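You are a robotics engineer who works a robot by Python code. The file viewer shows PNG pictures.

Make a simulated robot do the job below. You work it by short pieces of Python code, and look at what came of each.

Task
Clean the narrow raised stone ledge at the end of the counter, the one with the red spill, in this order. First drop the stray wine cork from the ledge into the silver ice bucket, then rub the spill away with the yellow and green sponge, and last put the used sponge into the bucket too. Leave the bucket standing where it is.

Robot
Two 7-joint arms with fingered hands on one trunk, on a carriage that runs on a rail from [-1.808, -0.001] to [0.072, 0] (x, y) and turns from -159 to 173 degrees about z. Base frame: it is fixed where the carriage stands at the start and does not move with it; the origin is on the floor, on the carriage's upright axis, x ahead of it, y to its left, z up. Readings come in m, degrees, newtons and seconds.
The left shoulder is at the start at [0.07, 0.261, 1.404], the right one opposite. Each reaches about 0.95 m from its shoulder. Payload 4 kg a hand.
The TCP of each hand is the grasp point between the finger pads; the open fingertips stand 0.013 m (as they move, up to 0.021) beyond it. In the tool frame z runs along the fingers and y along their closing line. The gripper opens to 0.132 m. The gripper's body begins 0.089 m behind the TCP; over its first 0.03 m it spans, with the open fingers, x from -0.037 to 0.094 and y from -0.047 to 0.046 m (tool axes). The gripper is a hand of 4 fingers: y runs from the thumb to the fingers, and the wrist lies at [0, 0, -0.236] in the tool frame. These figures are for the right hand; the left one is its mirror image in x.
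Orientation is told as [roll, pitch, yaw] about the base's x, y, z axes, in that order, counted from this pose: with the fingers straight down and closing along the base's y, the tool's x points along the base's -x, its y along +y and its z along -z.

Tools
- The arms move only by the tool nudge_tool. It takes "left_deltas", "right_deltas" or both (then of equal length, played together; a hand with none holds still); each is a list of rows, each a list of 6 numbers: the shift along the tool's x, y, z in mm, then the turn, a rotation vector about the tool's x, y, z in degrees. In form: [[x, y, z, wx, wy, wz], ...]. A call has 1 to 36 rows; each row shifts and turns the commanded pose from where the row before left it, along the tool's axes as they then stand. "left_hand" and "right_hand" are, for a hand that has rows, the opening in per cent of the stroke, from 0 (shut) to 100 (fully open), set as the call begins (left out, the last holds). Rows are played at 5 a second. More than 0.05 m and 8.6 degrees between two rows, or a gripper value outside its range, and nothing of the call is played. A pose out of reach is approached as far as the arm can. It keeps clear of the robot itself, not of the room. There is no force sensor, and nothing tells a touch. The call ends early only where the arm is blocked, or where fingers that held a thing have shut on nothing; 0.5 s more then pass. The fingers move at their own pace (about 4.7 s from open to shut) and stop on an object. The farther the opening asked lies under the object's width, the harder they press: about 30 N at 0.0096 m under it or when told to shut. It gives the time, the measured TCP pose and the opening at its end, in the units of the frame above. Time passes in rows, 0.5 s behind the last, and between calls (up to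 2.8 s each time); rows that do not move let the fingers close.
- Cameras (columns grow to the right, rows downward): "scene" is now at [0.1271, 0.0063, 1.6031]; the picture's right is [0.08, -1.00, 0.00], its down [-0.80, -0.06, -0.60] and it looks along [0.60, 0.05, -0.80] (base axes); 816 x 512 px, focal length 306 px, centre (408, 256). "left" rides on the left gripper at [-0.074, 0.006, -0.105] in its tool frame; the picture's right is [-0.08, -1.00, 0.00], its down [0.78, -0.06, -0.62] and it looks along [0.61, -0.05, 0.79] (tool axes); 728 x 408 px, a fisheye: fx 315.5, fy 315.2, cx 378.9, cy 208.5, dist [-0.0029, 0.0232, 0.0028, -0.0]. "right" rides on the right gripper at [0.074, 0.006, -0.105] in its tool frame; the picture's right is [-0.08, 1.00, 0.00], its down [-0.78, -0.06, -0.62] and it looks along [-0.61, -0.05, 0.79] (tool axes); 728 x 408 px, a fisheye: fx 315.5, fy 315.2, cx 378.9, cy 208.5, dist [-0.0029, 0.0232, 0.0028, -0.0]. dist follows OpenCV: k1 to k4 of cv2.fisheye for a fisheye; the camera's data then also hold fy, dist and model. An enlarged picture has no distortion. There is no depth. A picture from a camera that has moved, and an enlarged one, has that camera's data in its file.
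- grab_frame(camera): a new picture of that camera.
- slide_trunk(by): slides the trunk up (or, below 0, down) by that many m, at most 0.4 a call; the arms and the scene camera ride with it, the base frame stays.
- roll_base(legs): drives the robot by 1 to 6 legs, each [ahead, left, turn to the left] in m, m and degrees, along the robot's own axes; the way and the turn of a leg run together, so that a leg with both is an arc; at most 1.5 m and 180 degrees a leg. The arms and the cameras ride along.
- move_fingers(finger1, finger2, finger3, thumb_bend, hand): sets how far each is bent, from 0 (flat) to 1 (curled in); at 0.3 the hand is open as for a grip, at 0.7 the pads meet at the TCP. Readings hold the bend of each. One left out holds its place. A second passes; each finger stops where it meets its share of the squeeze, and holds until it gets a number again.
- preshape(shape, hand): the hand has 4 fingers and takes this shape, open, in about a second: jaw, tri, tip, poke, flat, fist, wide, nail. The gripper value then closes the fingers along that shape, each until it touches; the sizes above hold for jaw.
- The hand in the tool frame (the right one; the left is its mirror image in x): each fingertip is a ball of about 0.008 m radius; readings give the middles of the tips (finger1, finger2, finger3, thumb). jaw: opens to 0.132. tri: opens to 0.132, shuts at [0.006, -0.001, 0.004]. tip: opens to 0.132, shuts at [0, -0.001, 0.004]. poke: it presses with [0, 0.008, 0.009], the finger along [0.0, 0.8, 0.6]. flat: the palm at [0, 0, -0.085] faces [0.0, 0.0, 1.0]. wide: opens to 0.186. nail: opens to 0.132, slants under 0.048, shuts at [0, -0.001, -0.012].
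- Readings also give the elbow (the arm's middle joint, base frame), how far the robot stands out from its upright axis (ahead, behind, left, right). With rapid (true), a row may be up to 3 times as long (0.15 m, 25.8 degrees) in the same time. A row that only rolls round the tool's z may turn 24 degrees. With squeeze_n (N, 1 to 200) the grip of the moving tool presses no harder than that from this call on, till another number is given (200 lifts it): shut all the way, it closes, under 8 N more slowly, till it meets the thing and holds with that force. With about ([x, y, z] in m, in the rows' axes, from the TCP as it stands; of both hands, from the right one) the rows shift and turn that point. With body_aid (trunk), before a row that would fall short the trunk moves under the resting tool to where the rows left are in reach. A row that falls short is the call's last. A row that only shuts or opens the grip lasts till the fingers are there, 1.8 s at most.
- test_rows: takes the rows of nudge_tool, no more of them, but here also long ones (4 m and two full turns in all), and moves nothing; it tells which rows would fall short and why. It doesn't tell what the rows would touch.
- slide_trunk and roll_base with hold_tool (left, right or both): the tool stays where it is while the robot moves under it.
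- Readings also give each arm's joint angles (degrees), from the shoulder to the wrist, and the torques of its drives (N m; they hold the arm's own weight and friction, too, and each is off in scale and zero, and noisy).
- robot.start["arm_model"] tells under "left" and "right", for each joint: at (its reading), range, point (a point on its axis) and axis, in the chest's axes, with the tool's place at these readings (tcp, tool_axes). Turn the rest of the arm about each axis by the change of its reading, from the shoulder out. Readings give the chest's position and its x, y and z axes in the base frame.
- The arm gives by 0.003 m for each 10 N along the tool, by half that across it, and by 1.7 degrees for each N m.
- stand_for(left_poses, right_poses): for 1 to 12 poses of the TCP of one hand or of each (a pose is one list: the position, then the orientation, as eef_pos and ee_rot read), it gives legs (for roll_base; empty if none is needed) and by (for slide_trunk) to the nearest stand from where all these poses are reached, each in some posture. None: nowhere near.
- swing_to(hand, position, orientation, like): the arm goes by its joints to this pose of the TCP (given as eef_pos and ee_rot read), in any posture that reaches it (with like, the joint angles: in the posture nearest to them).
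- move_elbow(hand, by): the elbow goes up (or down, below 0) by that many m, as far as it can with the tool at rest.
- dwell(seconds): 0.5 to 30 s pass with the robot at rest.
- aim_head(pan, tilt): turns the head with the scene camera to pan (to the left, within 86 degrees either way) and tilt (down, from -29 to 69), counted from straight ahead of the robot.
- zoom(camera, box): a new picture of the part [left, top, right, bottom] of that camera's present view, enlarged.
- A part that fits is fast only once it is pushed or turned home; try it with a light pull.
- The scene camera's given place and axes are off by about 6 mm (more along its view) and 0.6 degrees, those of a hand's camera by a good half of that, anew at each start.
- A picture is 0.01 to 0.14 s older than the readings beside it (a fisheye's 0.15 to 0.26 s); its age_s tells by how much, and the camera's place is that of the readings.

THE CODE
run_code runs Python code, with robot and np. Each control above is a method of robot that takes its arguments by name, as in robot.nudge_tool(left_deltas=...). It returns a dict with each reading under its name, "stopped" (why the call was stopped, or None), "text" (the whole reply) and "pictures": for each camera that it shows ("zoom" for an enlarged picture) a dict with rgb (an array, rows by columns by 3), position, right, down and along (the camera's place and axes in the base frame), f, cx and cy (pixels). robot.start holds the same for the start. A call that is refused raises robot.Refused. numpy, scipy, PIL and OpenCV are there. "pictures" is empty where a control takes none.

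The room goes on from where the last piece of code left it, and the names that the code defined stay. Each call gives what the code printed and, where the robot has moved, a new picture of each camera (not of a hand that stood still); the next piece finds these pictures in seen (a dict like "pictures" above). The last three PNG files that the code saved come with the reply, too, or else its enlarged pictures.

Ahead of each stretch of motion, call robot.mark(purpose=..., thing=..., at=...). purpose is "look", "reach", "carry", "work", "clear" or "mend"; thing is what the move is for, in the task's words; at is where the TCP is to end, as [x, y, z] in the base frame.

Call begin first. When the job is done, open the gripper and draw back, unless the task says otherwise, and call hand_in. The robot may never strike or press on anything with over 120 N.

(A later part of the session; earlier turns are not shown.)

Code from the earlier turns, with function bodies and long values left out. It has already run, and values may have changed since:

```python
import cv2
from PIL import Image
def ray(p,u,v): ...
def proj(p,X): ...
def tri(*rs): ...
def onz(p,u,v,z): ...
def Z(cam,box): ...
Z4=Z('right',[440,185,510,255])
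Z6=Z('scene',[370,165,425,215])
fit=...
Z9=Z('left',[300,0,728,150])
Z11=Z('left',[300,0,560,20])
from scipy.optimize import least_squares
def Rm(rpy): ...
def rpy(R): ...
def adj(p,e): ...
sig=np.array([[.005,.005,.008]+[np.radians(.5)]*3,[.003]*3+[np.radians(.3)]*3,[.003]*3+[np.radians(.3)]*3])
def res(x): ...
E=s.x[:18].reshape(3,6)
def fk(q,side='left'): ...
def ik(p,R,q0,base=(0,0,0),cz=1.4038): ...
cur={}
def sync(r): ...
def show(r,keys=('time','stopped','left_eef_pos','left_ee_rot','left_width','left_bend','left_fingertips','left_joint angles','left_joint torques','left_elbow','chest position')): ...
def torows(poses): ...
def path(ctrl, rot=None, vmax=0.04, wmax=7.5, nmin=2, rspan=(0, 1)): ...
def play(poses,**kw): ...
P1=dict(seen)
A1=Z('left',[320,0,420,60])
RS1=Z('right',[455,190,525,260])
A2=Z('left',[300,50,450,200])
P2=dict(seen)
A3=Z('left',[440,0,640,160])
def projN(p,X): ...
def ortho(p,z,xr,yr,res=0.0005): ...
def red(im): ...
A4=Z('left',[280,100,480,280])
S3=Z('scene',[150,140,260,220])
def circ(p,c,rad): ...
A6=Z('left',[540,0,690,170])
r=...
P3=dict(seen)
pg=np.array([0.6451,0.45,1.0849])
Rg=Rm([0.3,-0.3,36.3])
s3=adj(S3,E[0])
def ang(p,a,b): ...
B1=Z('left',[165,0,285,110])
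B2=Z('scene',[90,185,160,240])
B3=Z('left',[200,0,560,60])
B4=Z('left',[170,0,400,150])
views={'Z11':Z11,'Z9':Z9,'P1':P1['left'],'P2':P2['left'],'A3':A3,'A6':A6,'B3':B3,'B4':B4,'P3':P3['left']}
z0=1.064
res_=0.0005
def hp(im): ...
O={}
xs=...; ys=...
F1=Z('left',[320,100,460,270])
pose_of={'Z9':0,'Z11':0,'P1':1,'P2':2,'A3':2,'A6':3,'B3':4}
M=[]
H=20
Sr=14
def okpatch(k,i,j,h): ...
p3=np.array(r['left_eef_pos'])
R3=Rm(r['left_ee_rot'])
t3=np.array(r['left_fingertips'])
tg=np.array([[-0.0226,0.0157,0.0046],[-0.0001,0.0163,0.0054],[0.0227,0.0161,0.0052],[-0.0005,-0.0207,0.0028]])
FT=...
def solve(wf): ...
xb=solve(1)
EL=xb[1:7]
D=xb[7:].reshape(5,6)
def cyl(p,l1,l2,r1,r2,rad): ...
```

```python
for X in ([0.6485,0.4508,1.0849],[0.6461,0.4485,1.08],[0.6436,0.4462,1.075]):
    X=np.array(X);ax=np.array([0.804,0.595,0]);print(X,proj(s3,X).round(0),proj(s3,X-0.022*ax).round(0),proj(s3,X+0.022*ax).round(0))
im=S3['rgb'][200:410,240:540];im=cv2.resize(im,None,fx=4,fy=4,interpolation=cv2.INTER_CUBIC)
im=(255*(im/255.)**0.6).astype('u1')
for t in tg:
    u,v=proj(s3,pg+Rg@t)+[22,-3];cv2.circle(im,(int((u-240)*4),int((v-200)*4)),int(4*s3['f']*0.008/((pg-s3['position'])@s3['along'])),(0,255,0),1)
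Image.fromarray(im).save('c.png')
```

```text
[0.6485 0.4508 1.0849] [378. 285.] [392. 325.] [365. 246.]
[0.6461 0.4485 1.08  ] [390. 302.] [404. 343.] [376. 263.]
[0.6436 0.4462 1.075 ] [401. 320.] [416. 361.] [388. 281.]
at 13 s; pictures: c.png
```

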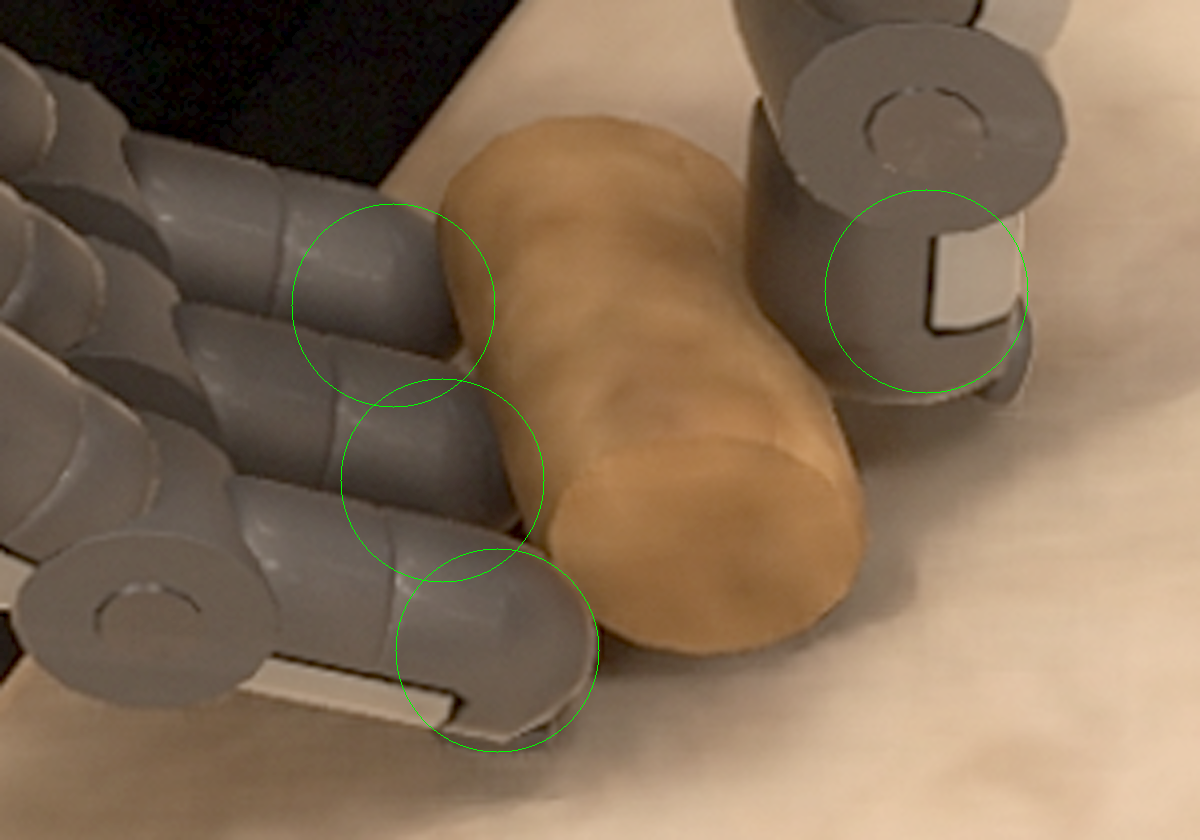

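```python
robot.mark(purpose='mend',thing='wine cork',at=[0.651,0.471,1.084])
r=robot.preshape(shape='tip',hand='left');show(r);sync(r)
ps=path([[0.651,0.471,1.17],[0.651,0.471,1.122]],[0,0,109],nmin=9,wmax=8.4)
t=robot.test_rows(left_deltas=torows(ps));print(t['text'])
if t['text'].startswith('every row'):
    r=play(ps,left_hand=50)
    C1=Z('left',[290,60,490,240]);C2=Z('scene',[50,140,170,240])
```

```text
time 14.1
stopped None
left_eef_pos [0.6568, 0.3537, 1.1704]
left_ee_rot [0.1, -0.4, 26.3]
left_width 0.132
left_bend [0.04, 0.31, 0.05, 0.31]
left_fingertips [[-0.0235, 0.0996, -0.0098], [0.0004, 0.0715, 0.0072], [0.0227, 0.0987, -0.0088], [-0.0003, -0.0698, 0.0058]]
left_joint angles [-27.6, 132.1, 9.2, 92.7, -51.8, 67.5, -44.7]
left_joint torques [15.4, 11.24, 7.57, -3.8, 0.9, 0.2, -0.19]
left_elbow [0.3725, 0.4887, 1.5171]
chest position [0.0698, 0.0009, 1.305]
every row is in reach
left fingertips at the last pose, as now bent (base frame): [[0.55, 0.458, 1.133], [0.585, 0.446, 1.116], [0.566, 0.415, 1.132], [0.718, 0.492, 1.117]]
cmd [0.651 0.471 1.122] [  0.   0. 109.] rows 14
time 17.4
stopped None
left_eef_pos [0.65, 0.469, 1.1215]
left_ee_rot [0.1, 0.0, 109.0]
left_width 0.0658
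left_bend [0.02, 0.5, 0.02, 0.5]
left_fingertips [[-0.0235, 0.0996, -0.0098], [0.0002, 0.0405, 0.0052], [0.0229, 0.1017, -0.0111], [-0.0002, -0.0419, 0.0043]]
left_joint angles [-24.0, 131.3, -12.7, 87.7, -42.8, 58.6, 17.1]
left_joint torques [13.67, 14.08, 5.88, -3.84, 0.7, 0.15, -0.06]
left_elbow [0.3539, 0.5024, 1.5127]
chest position [0.069, 0.0, 1.3046]
at 17 s; pictures: scene, right, left, 052_zoom.png, 053_zoom.png
```

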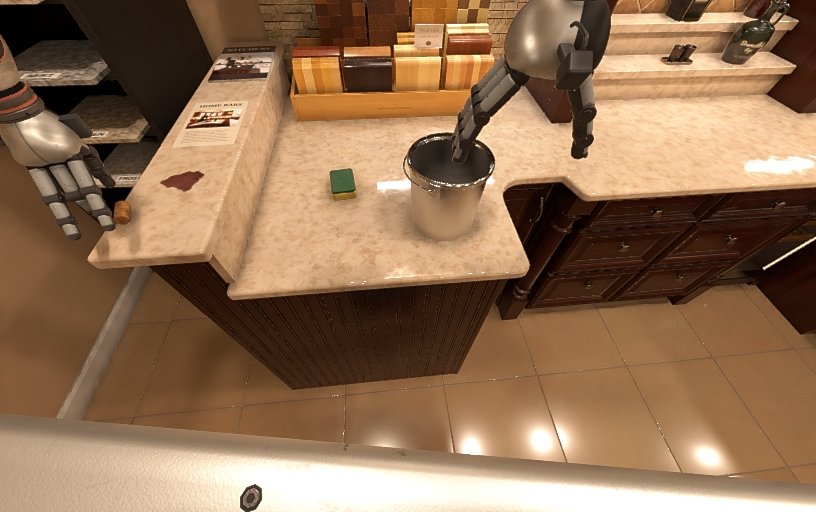

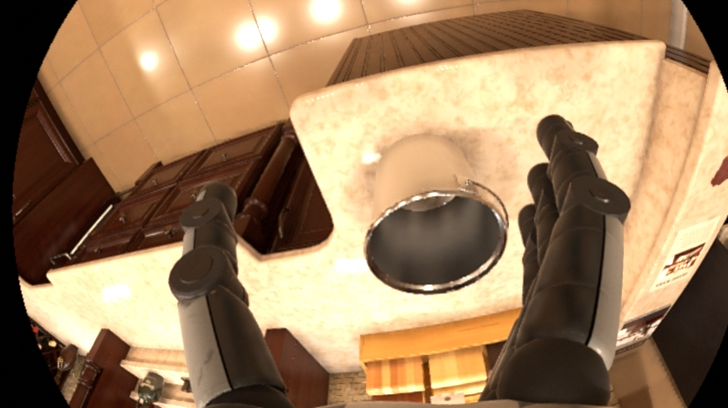

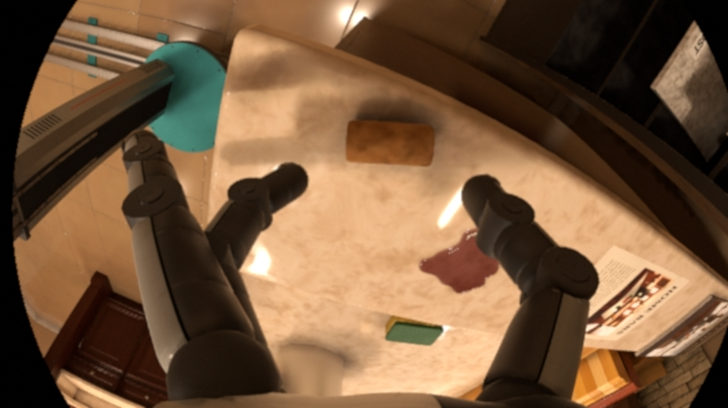

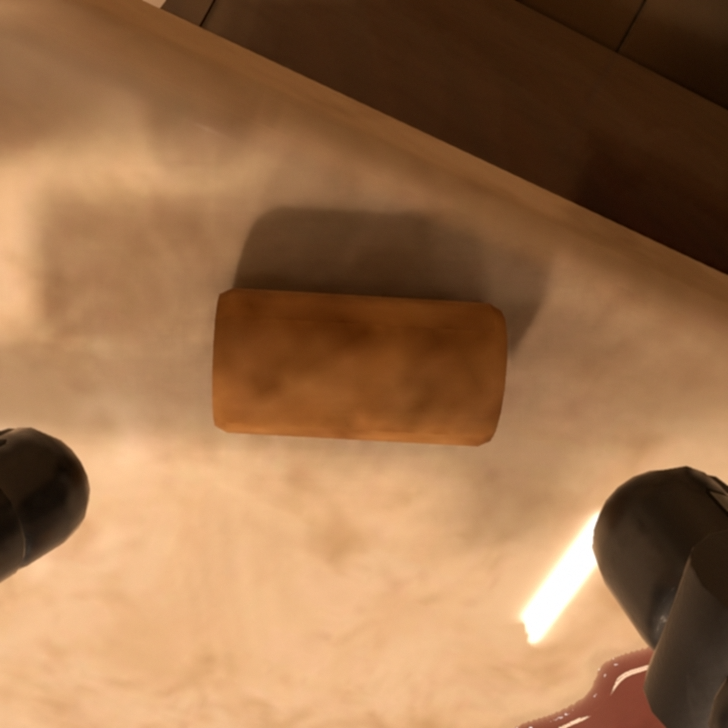

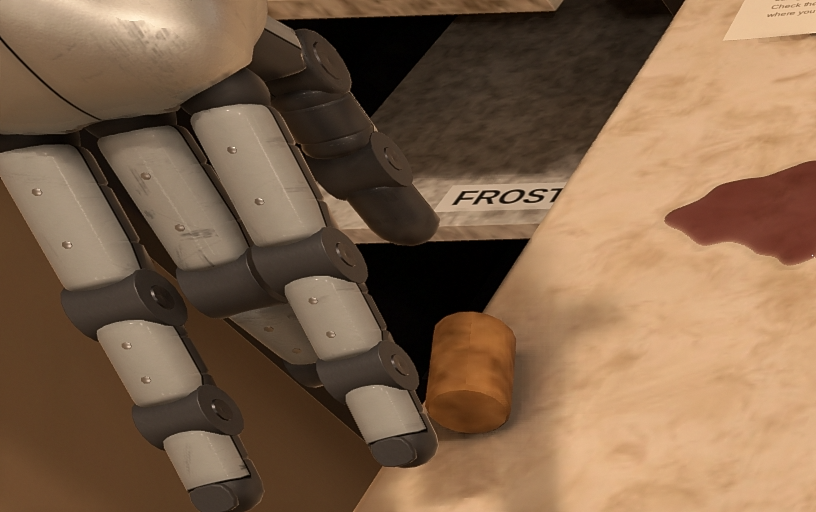

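```python
P4=dict(seen)
c1=adj(C1,EL)
for rad in (0.0108,0.011,0.0113): print(rad,cyl(c1,(232,289),(490,303),(226,432),(480,446),rad))
print(tri(ray(c1,359,367),ray(adj(B1,EL+D[4]),412,355)),tri(ray(c1,359,367),ray(adj(C2,E[0]),472,372)))
for z in (1.076,1.080): print(onz(c1,213,360,z),onz(c1,505,375,z),onz(c1,359,367,z))
for z in (1.064,1.067,1.070):
    o=[]
    for p in (adj(P4['left'],EL),adj(A3,EL+D[2]),adj(A6,EL+D[3])):
        im,xs,ys=ortho(p,z,(0.70,0.745),(0.36,0.46));m=red(im);I,J=np.nonzero(m)
        o.append((xs[I].min().round(4),ys[J].mean().round(4)))
    print(z,np.array(o).tolist())
```

```text
0.0108 (array([0.6508, 0.4711, 1.0818]), array([0.931, 0.365, 0.034]))
0.011 (array([0.6514, 0.4699, 1.0791]), array([0.931, 0.365, 0.034]))
0.0113 (array([0.6524, 0.4681, 1.0751]), array([0.931, 0.365, 0.034]))
(array([0.6512, 0.4714, 1.0813]), [0.0001, 0.0001]) (array([0.653 , 0.4694, 1.0789]), [0.0014, 0.0014])
[0.6305 0.4606 1.076 ] [0.6745 0.4772 1.076 ] [0.6524 0.469  1.076 ]
[0.6302 0.4626 1.08  ] [0.673  0.4787 1.08  ] [0.6515 0.4707 1.08  ]
1.064 [[0.7205, 0.3908], [0.716, 0.3979], [0.716, 0.3956]]
1.067 [[0.7185, 0.3938], [0.7155, 0.3999], [0.716, 0.3986]]
1.07 [[0.717, 0.3965], [0.7155, 0.402], [0.7155, 0.4016]]
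at 17 s; pictures: none, as the robot has not moved
```

```python
r=play(path([[0.652,0.4712,1.10],[0.652,0.4712,1.083]],[0,0,110.5],nmin=5))
if np.linalg.norm(np.array(r['left_eef_pos'])-[0.6515,0.4703,1.0835])<0.003:
    r=play([(cur['p'],cur['R'])],left_hand=0,squeeze_n=8)
C3=Z('left',[280,100,500,280]);C4=Z('scene',[70,160,170,245])
```

```text
cmd [0.652  0.4712 1.083 ] [  0.    0.  110.5] rows 5
time 19.1
stopped None
left_eef_pos [0.6525, 0.4707, 1.0847]
left_ee_rot [0.2, -0.1, 110.7]
left_width 0.0658
left_bend [0.02, 0.5, 0.02, 0.5]
left_fingertips [[-0.0235, 0.0996, -0.0098], [0.0002, 0.0405, 0.0052], [0.0229, 0.1017, -0.0111], [-0.0002, -0.0419, 0.0043]]
left_joint angles [-28.7, 130.1, -11.9, 87.7, -43.3, 54.3, 18.9]
left_joint torques [14.27, 14.09, 5.43, -4.15, 0.84, 0.25, 0.01]
left_elbow [0.3707, 0.5029, 1.4953]
chest position [0.069, 0.0, 1.3046]
cmd [0.652  0.4712 1.083 ] [  0.    0.  110.5] rows 1
time 21.0
stopped None
left_eef_pos [0.6524, 0.4707, 1.0848]
left_ee_rot [0.2, -0.1, 110.8]
left_width 0.0397
left_bend [0.13, 0.58, 0.13, 0.58]
left_fingertips [[-0.0227, 0.0922, -0.0046], [-0.0001, 0.0274, 0.0041], [0.0225, 0.0892, -0.0025], [0.0004, -0.0285, 0.0031]]
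left_joint angles [-28.7, 130.1, -11.9, 87.7, -43.3, 54.3, 19.0]
left_joint torques [14.69, 13.65, 5.84, -3.86, 0.77, 0.2, -0.03]
left_elbow [0.3707, 0.5029, 1.4953]
chest position [0.069, 0.0, 1.3046]
at 21 s; pictures: scene, left, 057_zoom.png, 058_zoom.png
```

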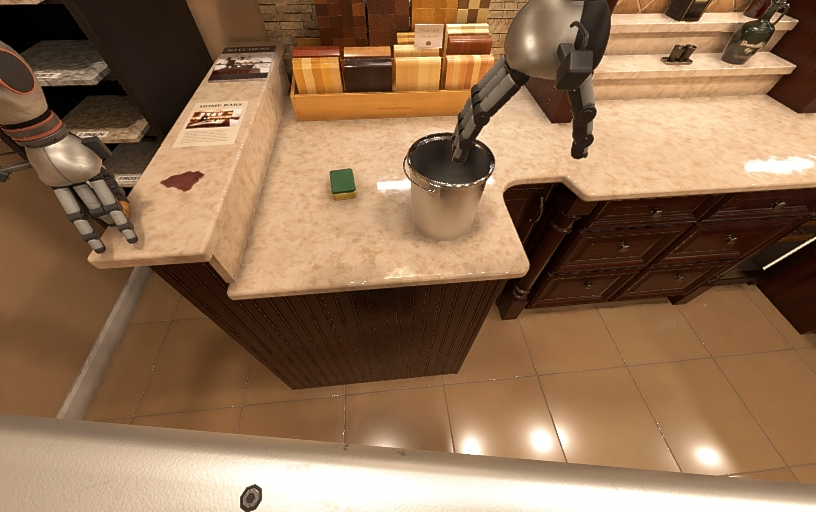

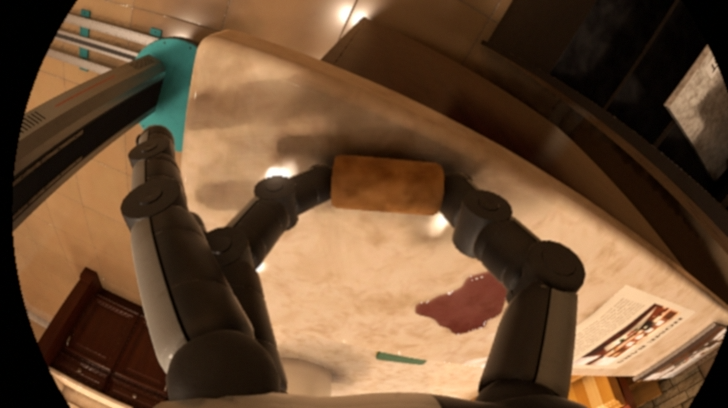

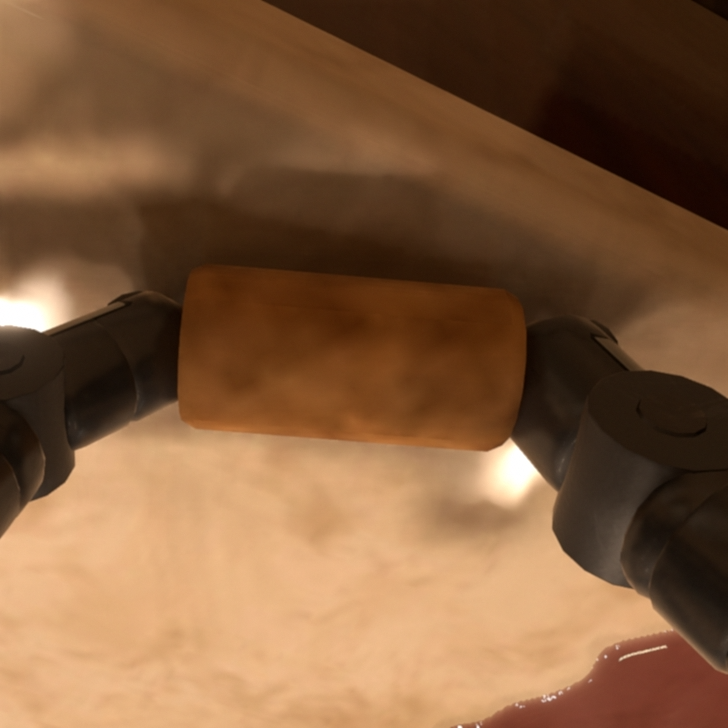

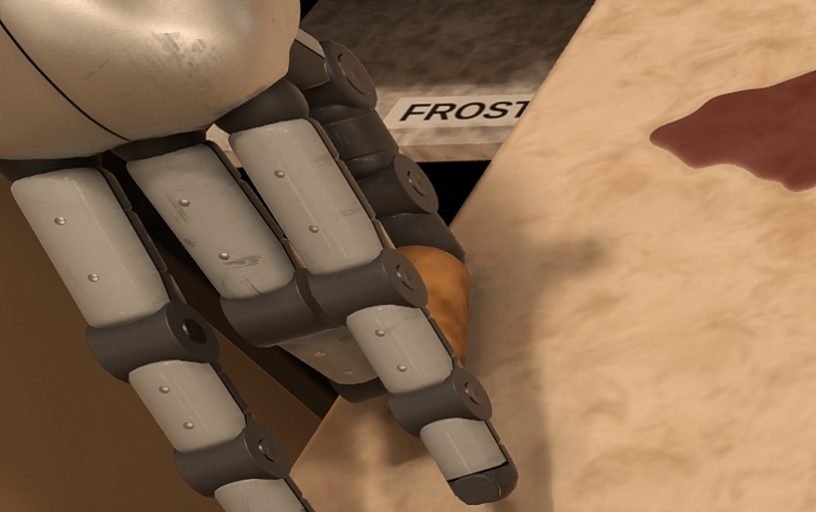

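```python
robot.mark(purpose='carry',thing='wine cork',at=[0.735,-0.166,1.13])
p0,Rr=cur['p'].copy(),cur['R'].copy()
pre=[(p0+[0,0,d],Rr) for d in (0.005,0.013,0.022)]
cur['p']=pre[-1][0]
ps=pre+path([[0.652,0.46,1.15],[0.656,0.355,1.16]],[0,0,65],nmin=8)
cur['p']=p0
r=play(ps)
C5=Z('left',[280,100,500,280])
```

```text
cmd [0.656 0.355 1.16 ] [ 0.  0. 65.] rows 11
time 23.6
stopped None
left_eef_pos [0.6566, 0.353, 1.1604]
left_ee_rot [0.3, -0.1, 65.2]
left_width 0.0398
left_bend [0.25, 0.58, 0.14, 0.58]
left_fingertips [[-0.0228, 0.0793, 0.0041], [-0.0001, 0.0274, 0.0041], [0.023, 0.0891, -0.0017], [0.0004, -0.0285, 0.0031]]
left_joint angles [-27.8, 134.0, 6.0, 93.2, -49.2, 64.7, -7.7]
left_joint torques [14.58, 11.06, 6.81, -4.26, 0.83, 0.16, -0.16]
left_elbow [0.3751, 0.4809, 1.5199]
chest position [0.0691, 0.0001, 1.3048]
at 24 s; pictures: scene, left, 061_zoom.png
```

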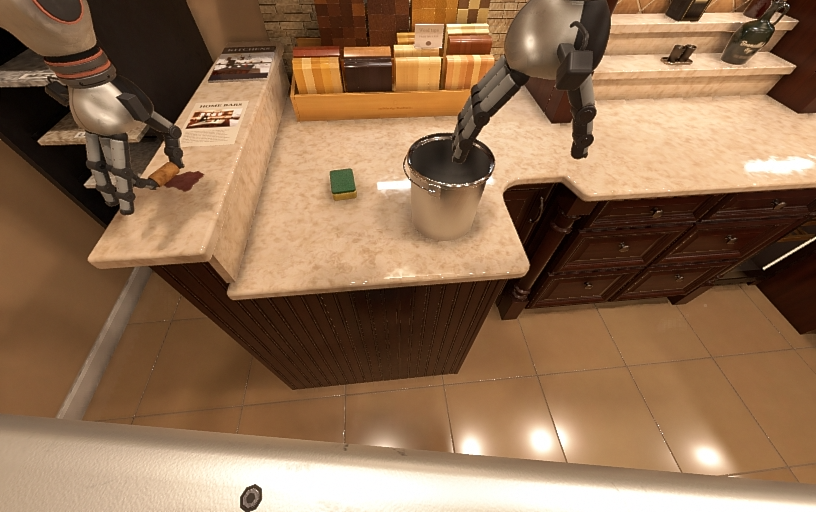

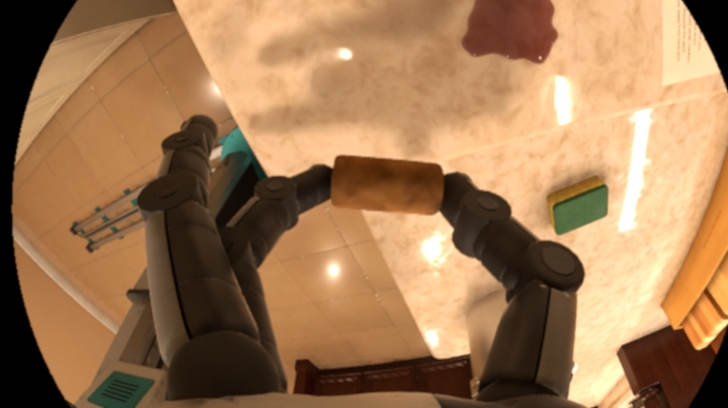

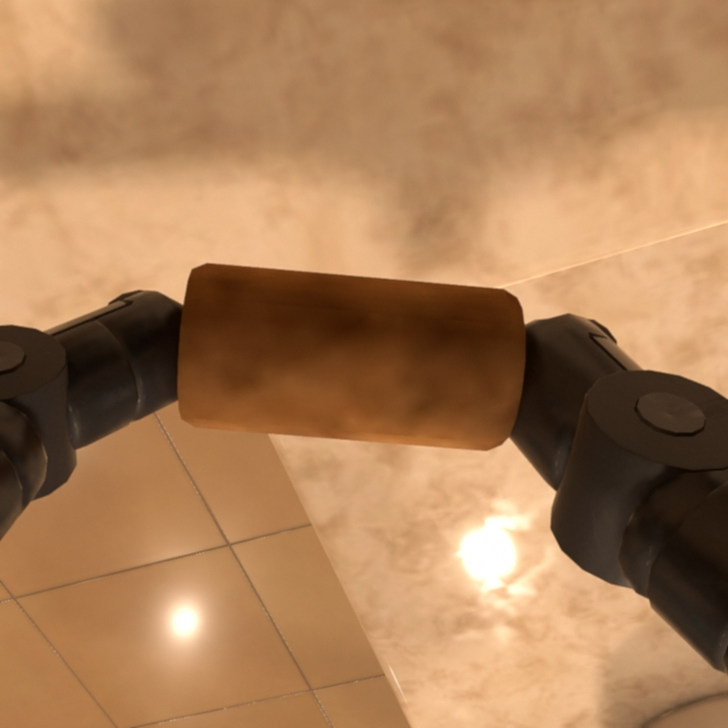

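```python
P5=dict(seen);SP5=Z('left',[530,160,625,250]);FL5=Z('left',[440,0,728,140])
r=robot.roll_base(legs=[[0,0,-45]]);show(r);print(r['robot x, y, heading'],r['chest axes']);sync(r)
Image.fromarray(SP5['rgb']).save('sp5.png')
```

```text
time 26.2
stopped None
left_eef_pos [0.7344, -0.1669, 1.1606]
left_ee_rot [-0.1, -0.3, 20.1]
left_width 0.0398
left_bend [0.25, 0.58, 0.14, 0.58]
left_fingertips [[-0.0228, 0.0793, 0.0041], [-0.0001, 0.0274, 0.0041], [0.023, 0.0891, -0.0017], [0.0004, -0.0285, 0.0031]]
left_joint angles [-27.5, 133.9, 5.8, 93.4, -49.5, 64.4, -7.5]
left_joint torques [15.39, 11.12, 6.89, -3.48, 0.87, 0.08, -0.16]
left_elbow [0.6262, 0.1224, 1.521]
chest position [0.0696, 0.0014, 1.3059]
[0.0728, -0.0031, -55.3] [[0.5709, -0.821, 0.0001], [0.821, 0.5709, -0.0006], [0.0005, 0.0004, 1.0]]
at 26 s; pictures: scene, right, left, sp5.png
```

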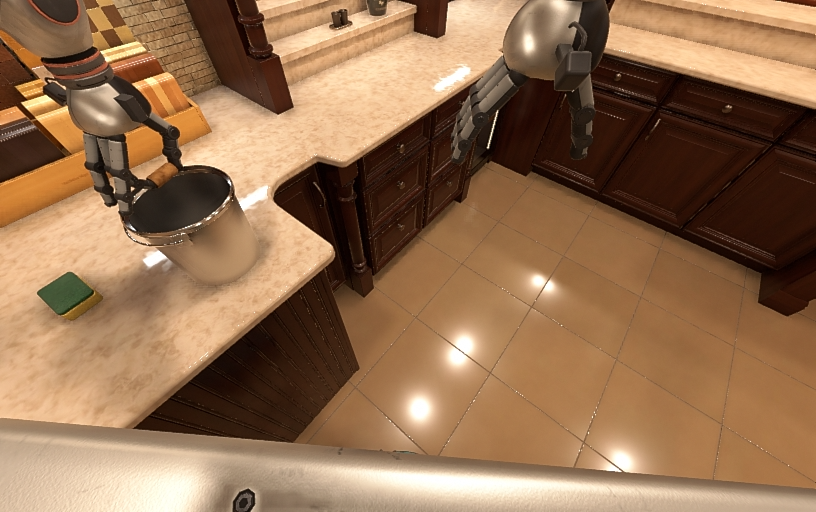

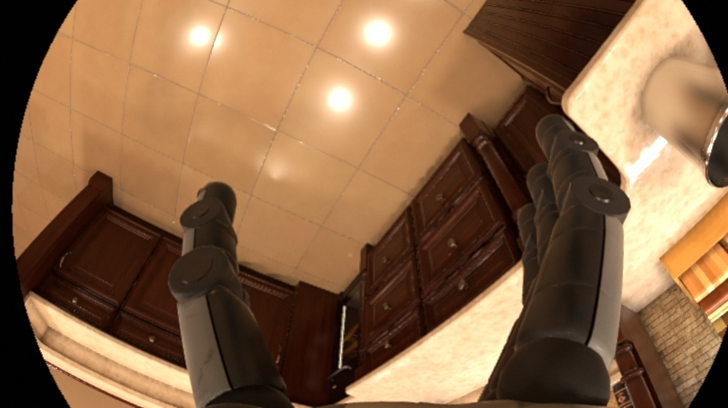

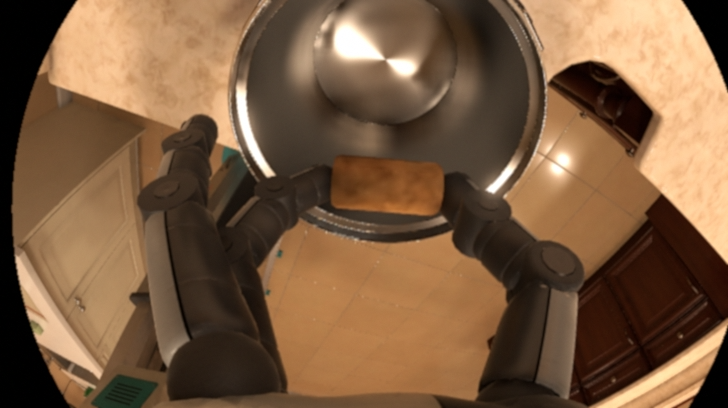

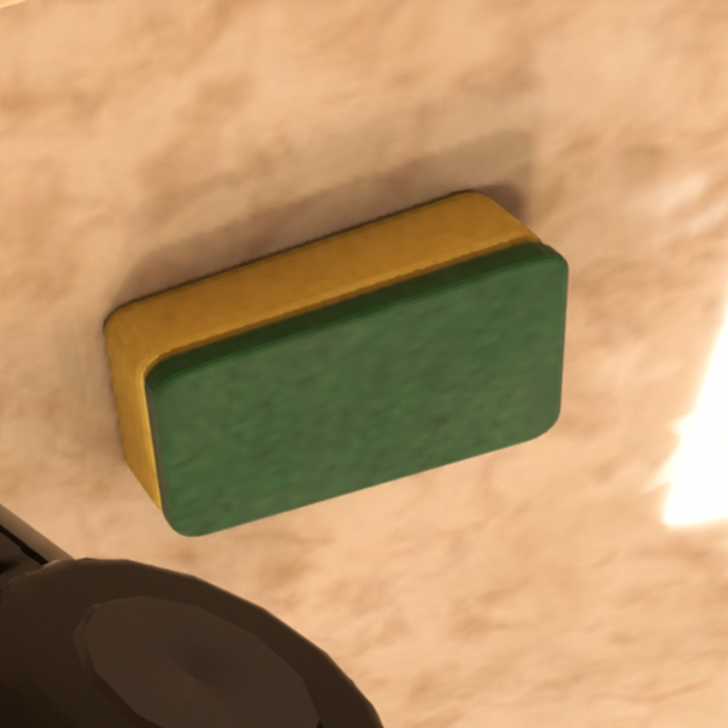

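```python
P6=dict(seen);l6=adj(P6['left'],EL)
print('bottom',onz(l6,386,59,0.922))
for z in (1.10,1.11): print(z,fit(np.array([onz(l6,u,v,z) for u,v in [(229,95),(259,2),(547,95),(380,241),(310,222),(515,185),(243,155),(517,5)]])))
r=play(path([[0.736,-0.167,1.136]],nmin=3))
robot.mark(purpose='clear',thing='wine cork',at=[0.736,-0.167,1.136])
r=play([(cur['p'],cur['R'])],left_hand=55)
K1=Z('left',[290,0,480,160])
```

```text
bottom [ 0.7426 -0.1677  0.922 ]
1.1 (array([ 0.7431, -0.1667]), np.float64(0.0939))
1.11 (array([ 0.7465, -0.1647]), np.float64(0.0882))
cmd [ 0.736 -0.167  1.136] [-0.1 -0.3 20.1] rows 3
time 27.1
stopped None
left_eef_pos [0.7351, -0.1683, 1.1358]
left_ee_rot [-0.1, -0.3, 20.1]
left_width 0.0398
left_bend [0.25, 0.58, 0.14, 0.58]
left_fingertips [[-0.0228, 0.0793, 0.0041], [-0.0001, 0.0274, 0.0041], [0.023, 0.0891, -0.0017], [0.0004, -0.0285, 0.0031]]
left_joint angles [-30.1, 133.3, 5.6, 93.8, -50.5, 61.5, -7.2]
left_joint torques [15.09, 10.77, 6.8, -3.86, 0.84, 0.16, -0.15]
left_elbow [0.6343, 0.1168, 1.5095]
chest position [0.07, -0.0003, 1.3046]
cmd [ 0.736 -0.167  1.136] [-0.1 -0.3 20.1] rows 1
time 28.8
stopped None
left_eef_pos [0.735, -0.1681, 1.1359]
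left_ee_rot [-0.1, -0.3, 20.1]
left_width 0.072
left_bend [0.01, 0.48, 0.03, 0.48]
left_fingertips [[-0.0237, 0.1023, -0.0119], [-0.0008, 0.0443, 0.0047], [0.0229, 0.1012, -0.0115], [-0.0007, -0.0464, 0.0041]]
left_joint angles [-30.1, 133.3, 5.6, 93.8, -50.5, 61.5, -7.2]
left_joint torques [15.24, 10.98, 6.85, -3.81, 0.81, 0.12, -0.18]
left_elbow [0.6343, 0.1168, 1.5095]
chest position [0.0701, -0.0001, 1.3046]
at 29 s; pictures: scene, left, 069_zoom.png
```

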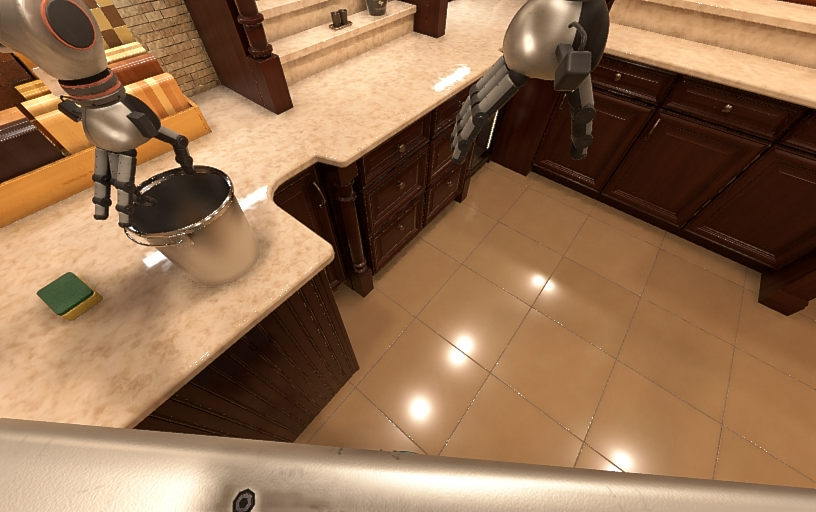

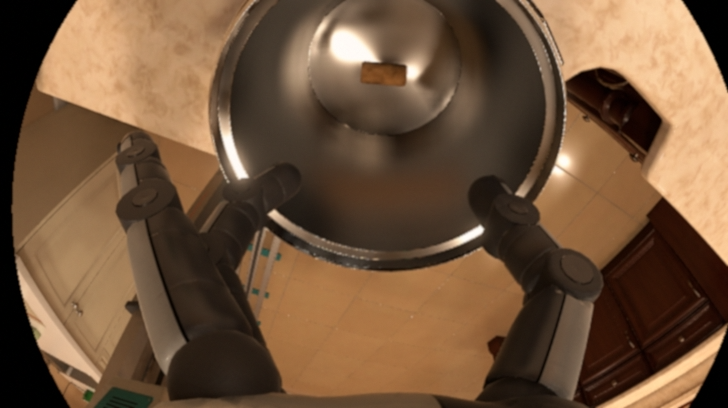

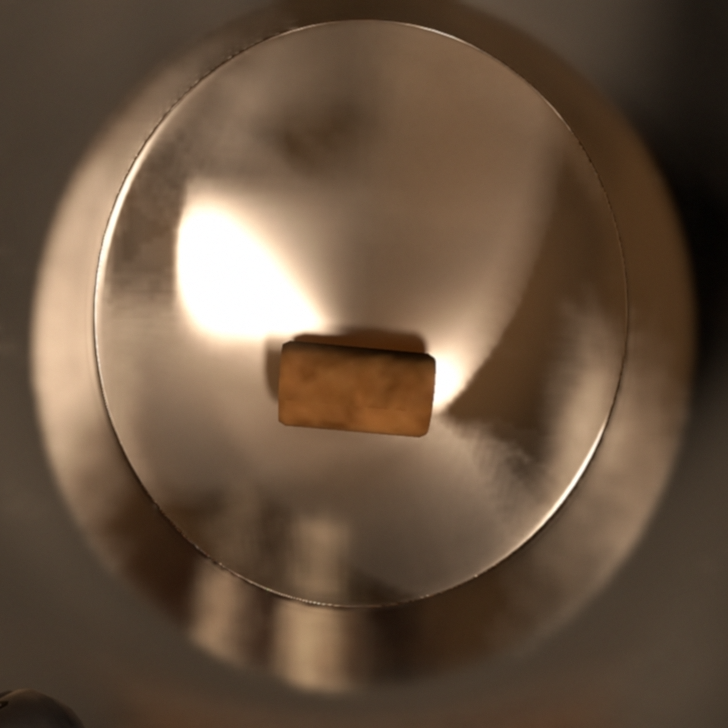

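```python
sp5=adj(SP5,EL)
def greenfit(p,z):
    im,xs,ys=ortho(p,z,(0.79,0.97),(0.02,0.16));f_=im.astype(float);m=(f_[...,1]>f_[...,0]*1.05).astype('u1')
    n,lab,st,_=cv2.connectedComponentsWithStats(m);I,J=np.nonzero(lab==1+np.argmax(st[1:,4]))
    (cx,cy),(w,h),a=cv2.minAreaRect((np.c_[xs[I],ys[J]]*1000).astype('f4'));return np.round([cx,cy,w,h,a],1).tolist()
S6=Z('scene',[25,255,115,335])
for z in (0.94,0.945,0.95):
    print(z)
    for p in (sp5,adj(RS1,E[1]),adj(Z4,E[1]),adj(P3['left'],EL+D[4]),adj(S6,E[0])): print('  ',greenfit(p,z))
print('side',onz(sp5,350,313,0.948),[onz(sp5,290,245,z) for z in (0.913,0.918)])
ps=path([[0.80,-0.04,1.20],[0.877,0.088,1.19],[0.877,0.088,1.0]],[0,0,6.5],vmax=0.045)
print([p.round(3).tolist() for p,_ in ps])
print(robot.test_rows(left_deltas=torows(ps+[(np.array([0.877,0.088,0.94]),ps[-1][1])]))['text'])
```

```text
0.94
   [876.0, 77.6, 96.5, 70.8, 5.9]
   [884.2, 93.0, 100.7, 65.8, 6.6]
   [883.1, 91.1, 99.7, 65.3, 6.7]
   [877.6, 90.7, 92.4, 64.6, 6.9]
   [883.8, 91.3, 102.6, 65.2, 6.9]
0.945
   [872.9, 83.0, 95.1, 69.7, 5.9]
   [879.4, 90.9, 99.7, 65.2, 6.8]
   [878.6, 89.3, 98.8, 64.7, 6.7]
   [875.2, 95.3, 91.0, 63.7, 6.8]
   [877.2, 89.5, 101.7, 64.5, 6.9]
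0.95
   [869.9, 88.3, 93.5, 68.6, 5.9]
   [874.7, 88.7, 98.6, 64.3, 6.6]
   [874.1, 87.5, 97.9, 64.1, 6.6]
   [872.8, 99.8, 89.6, 62.8, 6.8]
   [870.7, 87.8, 100.8, 63.9, 6.9]
side [0.8678 0.1163 0.948 ] [array([0.8719, 0.112 , 0.913 ]), array([0.8691, 0.1164, 0.918 ])]
[[0.743, -0.153, 1.143], [0.754, -0.131, 1.152], [0.769, -0.103, 1.162], [0.788, -0.069, 1.169], [0.808, -0.032, 1.171], [0.83, 0.007, 1.164], [0.849, 0.041, 1.143], [0.864, 0.065, 1.112], [0.872, 0.079, 1.076], [0.875, 0.085, 1.043], [0.877, 0.088, 1.017], [0.877, 0.088, 1.0]]
every row is in reach
left fingertips at the last pose, as now bent (base frame): [[0.888, 0.191, 0.952], [0.872, 0.131, 0.935], [0.842, 0.185, 0.951], [0.882, 0.041, 0.936]]
at 29 s; pictures: scene, 071_zoom.png
```

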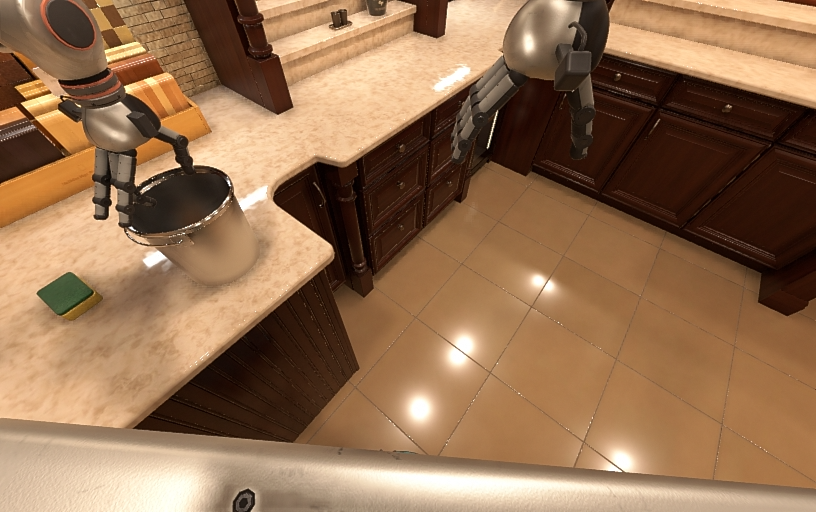

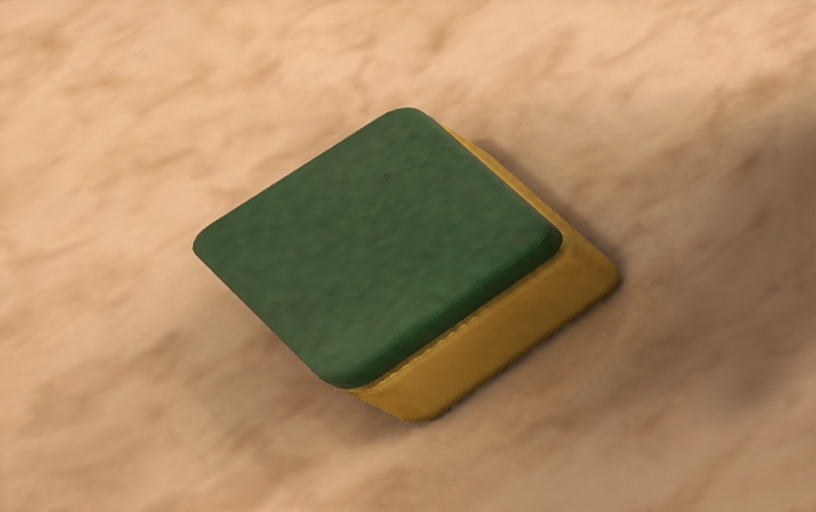

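```python
robot.mark(purpose='reach',thing='yellow and green sponge',at=[0.875,0.089,0.942])
r=robot.preshape(shape='jaw',hand='left');sync(r)
r=play(path([[0.80,-0.04,1.20],[0.875,0.089,1.19],[0.875,0.089,1.0]],[0,0,6.6],vmax=0.045),left_hand=70)
D1=Z('left',[260,20,520,250]);D2=Z('scene',[0,200,150,340])
```

```text
cmd [0.875 0.089 1.   ] [0.  0.  6.6] rows 12
time 32.6
stopped None
left_eef_pos [0.8749, 0.0889, 0.9988]
left_ee_rot [0.2, 0.2, 6.7]
left_width 0.093
left_bend [0.42, 0.42, 0.42, 0.42]
left_fingertips [[-0.0232, 0.0542, 0.0051], [-0.0001, 0.0545, 0.0053], [0.0226, 0.0547, 0.0046], [-0.0004, -0.0555, 0.0042]]
left_joint angles [4.4, 101.0, -33.2, 75.8, -70.9, 66.0, -50.2]
left_joint torques [7.72, 22.28, 8.19, -1.83, 0.74, 0.06, -0.1]
left_elbow [0.6383, 0.2829, 1.3612]
chest position [0.0702, -0.0002, 1.3046]
at 33 s; pictures: scene, left, 076_zoom.png, 077_zoom.png
```

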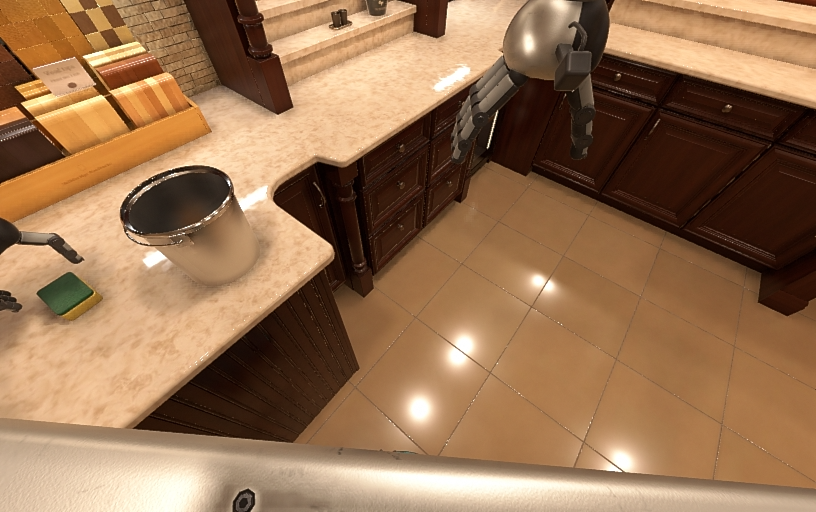

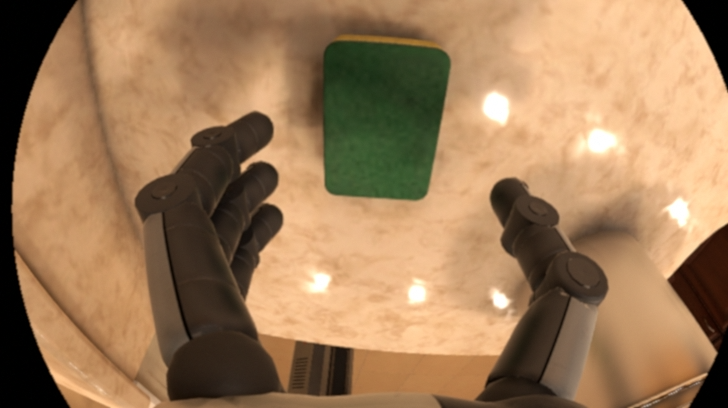

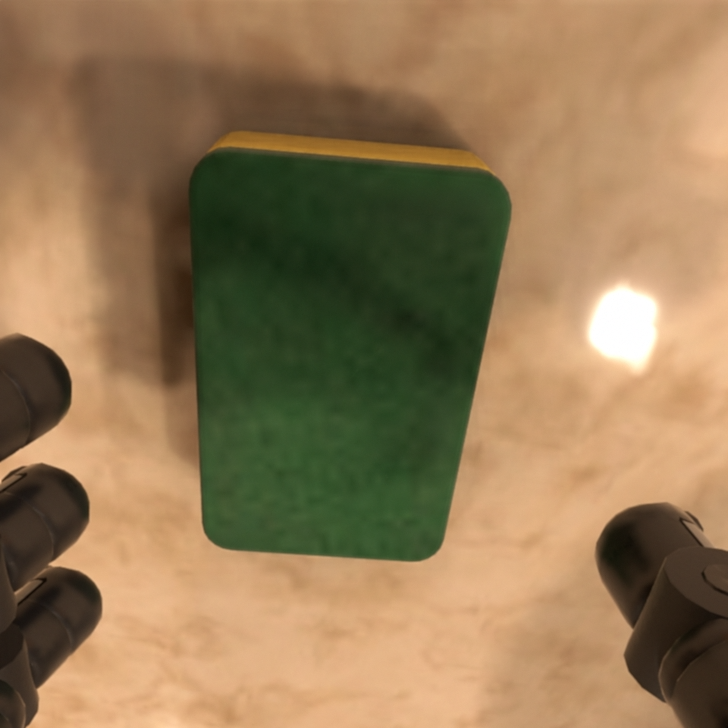

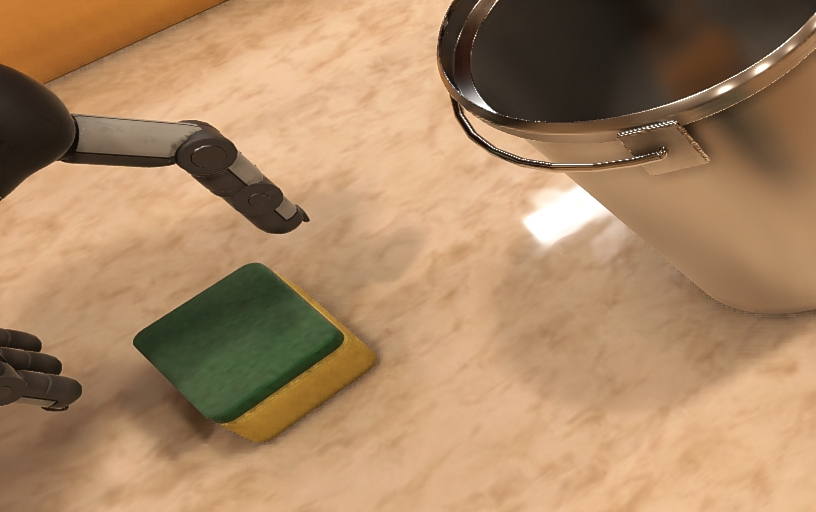

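```python
P7=dict(seen);d1=adj(D1,EL);d2=adj(D2,E[0])
for z in (0.944,0.947,0.95,0.953): print(z,greenfit(d1,z),greenfit(adj(RS1,E[1]),z),greenfit(sp5,z))
print('far edge top',onz(d1,355,160,0.945),'bottom',[onz(d1,355,140,z) for z in (0.912,0.916,0.92)])
pp=np.array(r['left_eef_pos']);RR=Rm(r['left_ee_rot'])
for t in r['left_fingertips']: print(proj(d1,pp+RR@t).round(0),proj(d2,pp+RR@t).round(0))
s6=adj(S6,E[0]);Xt=onz(s6,440,302,0.949);print(Xt,[(z,proj(s6,[Xt[0],Xt[1],z]).round(0)) for z in (0.943,0.92,0.917,0.914)])
z6=adj(Z6,E[0]);Xt=onz(z6,398,333,0.949);print(Xt,[(z,proj(z6,[Xt[0],Xt[1],z]).round(0)) for z in (0.943,0.92,0.917,0.914)])
```

```text
0.944 [879.5, 90.3, 93.5, 63.4, 7.0] [880.4, 91.3, 99.9, 65.3, 6.7] [873.5, 81.9, 95.4, 69.9, 5.9]
0.947 [880.8, 90.5, 91.8, 62.2, 7.0] [877.6, 90.0, 99.2, 64.8, 6.7] [871.8, 85.1, 94.3, 69.3, 5.9]
0.95 [882.1, 90.7, 90.0, 61.0, 7.1] [874.7, 88.7, 98.6, 64.3, 6.6] [869.9, 88.3, 93.5, 68.6, 5.9]
0.953 [883.4, 91.1, 88.2, 59.8, 7.0] [871.9, 87.4, 97.8, 64.0, 6.8] [868.0, 91.4, 92.7, 67.9, 6.0]
far edge top [0.9263 0.096  0.945 ] bottom [array([0.9256, 0.0951, 0.912 ]), array([0.9261, 0.0953, 0.916 ]), array([0.9266, 0.0955, 0.92  ])]
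[  9. 388.] [ 13. 351.]
[ 32. 510.] [ 33. 374.]
[ 50. 609.] [ 52. 396.]
[639. 553.] [274. 221.]
[0.8334 0.0837 0.949 ] [(0.943, array([457., 311.])), (0.92, array([518., 345.])), (0.917, array([525., 349.])), (0.914, array([533., 353.]))]
[0.8315 0.0827 0.949 ] [(0.943, array([398., 348.])), (0.92, array([399., 403.])), (0.917, array([400., 411.])), (0.914, array([400., 418.]))]
at 33 s; pictures: none, as the robot has not moved
```

```python
robot.mark(purpose='reach',thing='yellow and green sponge',at=[0.879,0.090,0.937])
r=play(path([[0.879,0.090,0.96],[0.879,0.090,0.9375]],[0,0,6.9],nmin=5))
if not r['stopped']:
    r=play([(cur['p'],cur['R'])],left_hand=0,squeeze_n=25)
D3=Z('left',[240,50,540,310]);D4=Z('scene',[0,230,130,350])
```

```text
cmd [0.879  0.09   0.9375] [0.  0.  6.9] rows 5
time 34.0
stopped None
left_eef_pos [0.878, 0.0885, 0.9366]
left_ee_rot [0.2, 0.2, 6.7]
left_width 0.093
left_bend [0.42, 0.42, 0.42, 0.42]
left_fingertips [[-0.0232, 0.0542, 0.0051], [-0.0001, 0.0545, 0.0053], [0.0226, 0.0547, 0.0046], [-0.0004, -0.0555, 0.0042]]
left_joint angles [2.1, 92.7, -29.8, 71.5, -77.8, 65.0, -50.1]
left_joint torques [7.59, 22.06, 7.51, -0.26, 0.71, -0.02, -0.04]
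left_elbow [0.646, 0.2815, 1.3065]
chest position [0.0702, -0.0001, 1.3047]
cmd [0.879  0.09   0.9375] [0.  0.  6.9] rows 1
time 39.1
stopped None
left_eef_pos [0.8779, 0.0883, 0.9371]
left_ee_rot [0.1, 0.1, 6.7]
left_width 0.0233
left_bend [0.74, 0.74, 0.74, 0.52]
left_fingertips [[-0.0221, -0.0013, 0.003], [0.0005, -0.0012, 0.0041], [0.0226, -0.0027, 0.0032], [0.0001, -0.0392, 0.0023]]
left_joint angles [2.0, 92.8, -29.9, 71.6, -77.7, 64.9, -50.1]
left_joint torques [7.33, 21.24, 8.05, -1.44, 0.69, 0.21, -0.12]
left_elbow [0.6467, 0.2813, 1.3086]
chest position [0.07, -0.0002, 1.3046]
at 39 s; pictures: scene, left, 081_zoom.png, 082_zoom.png
```

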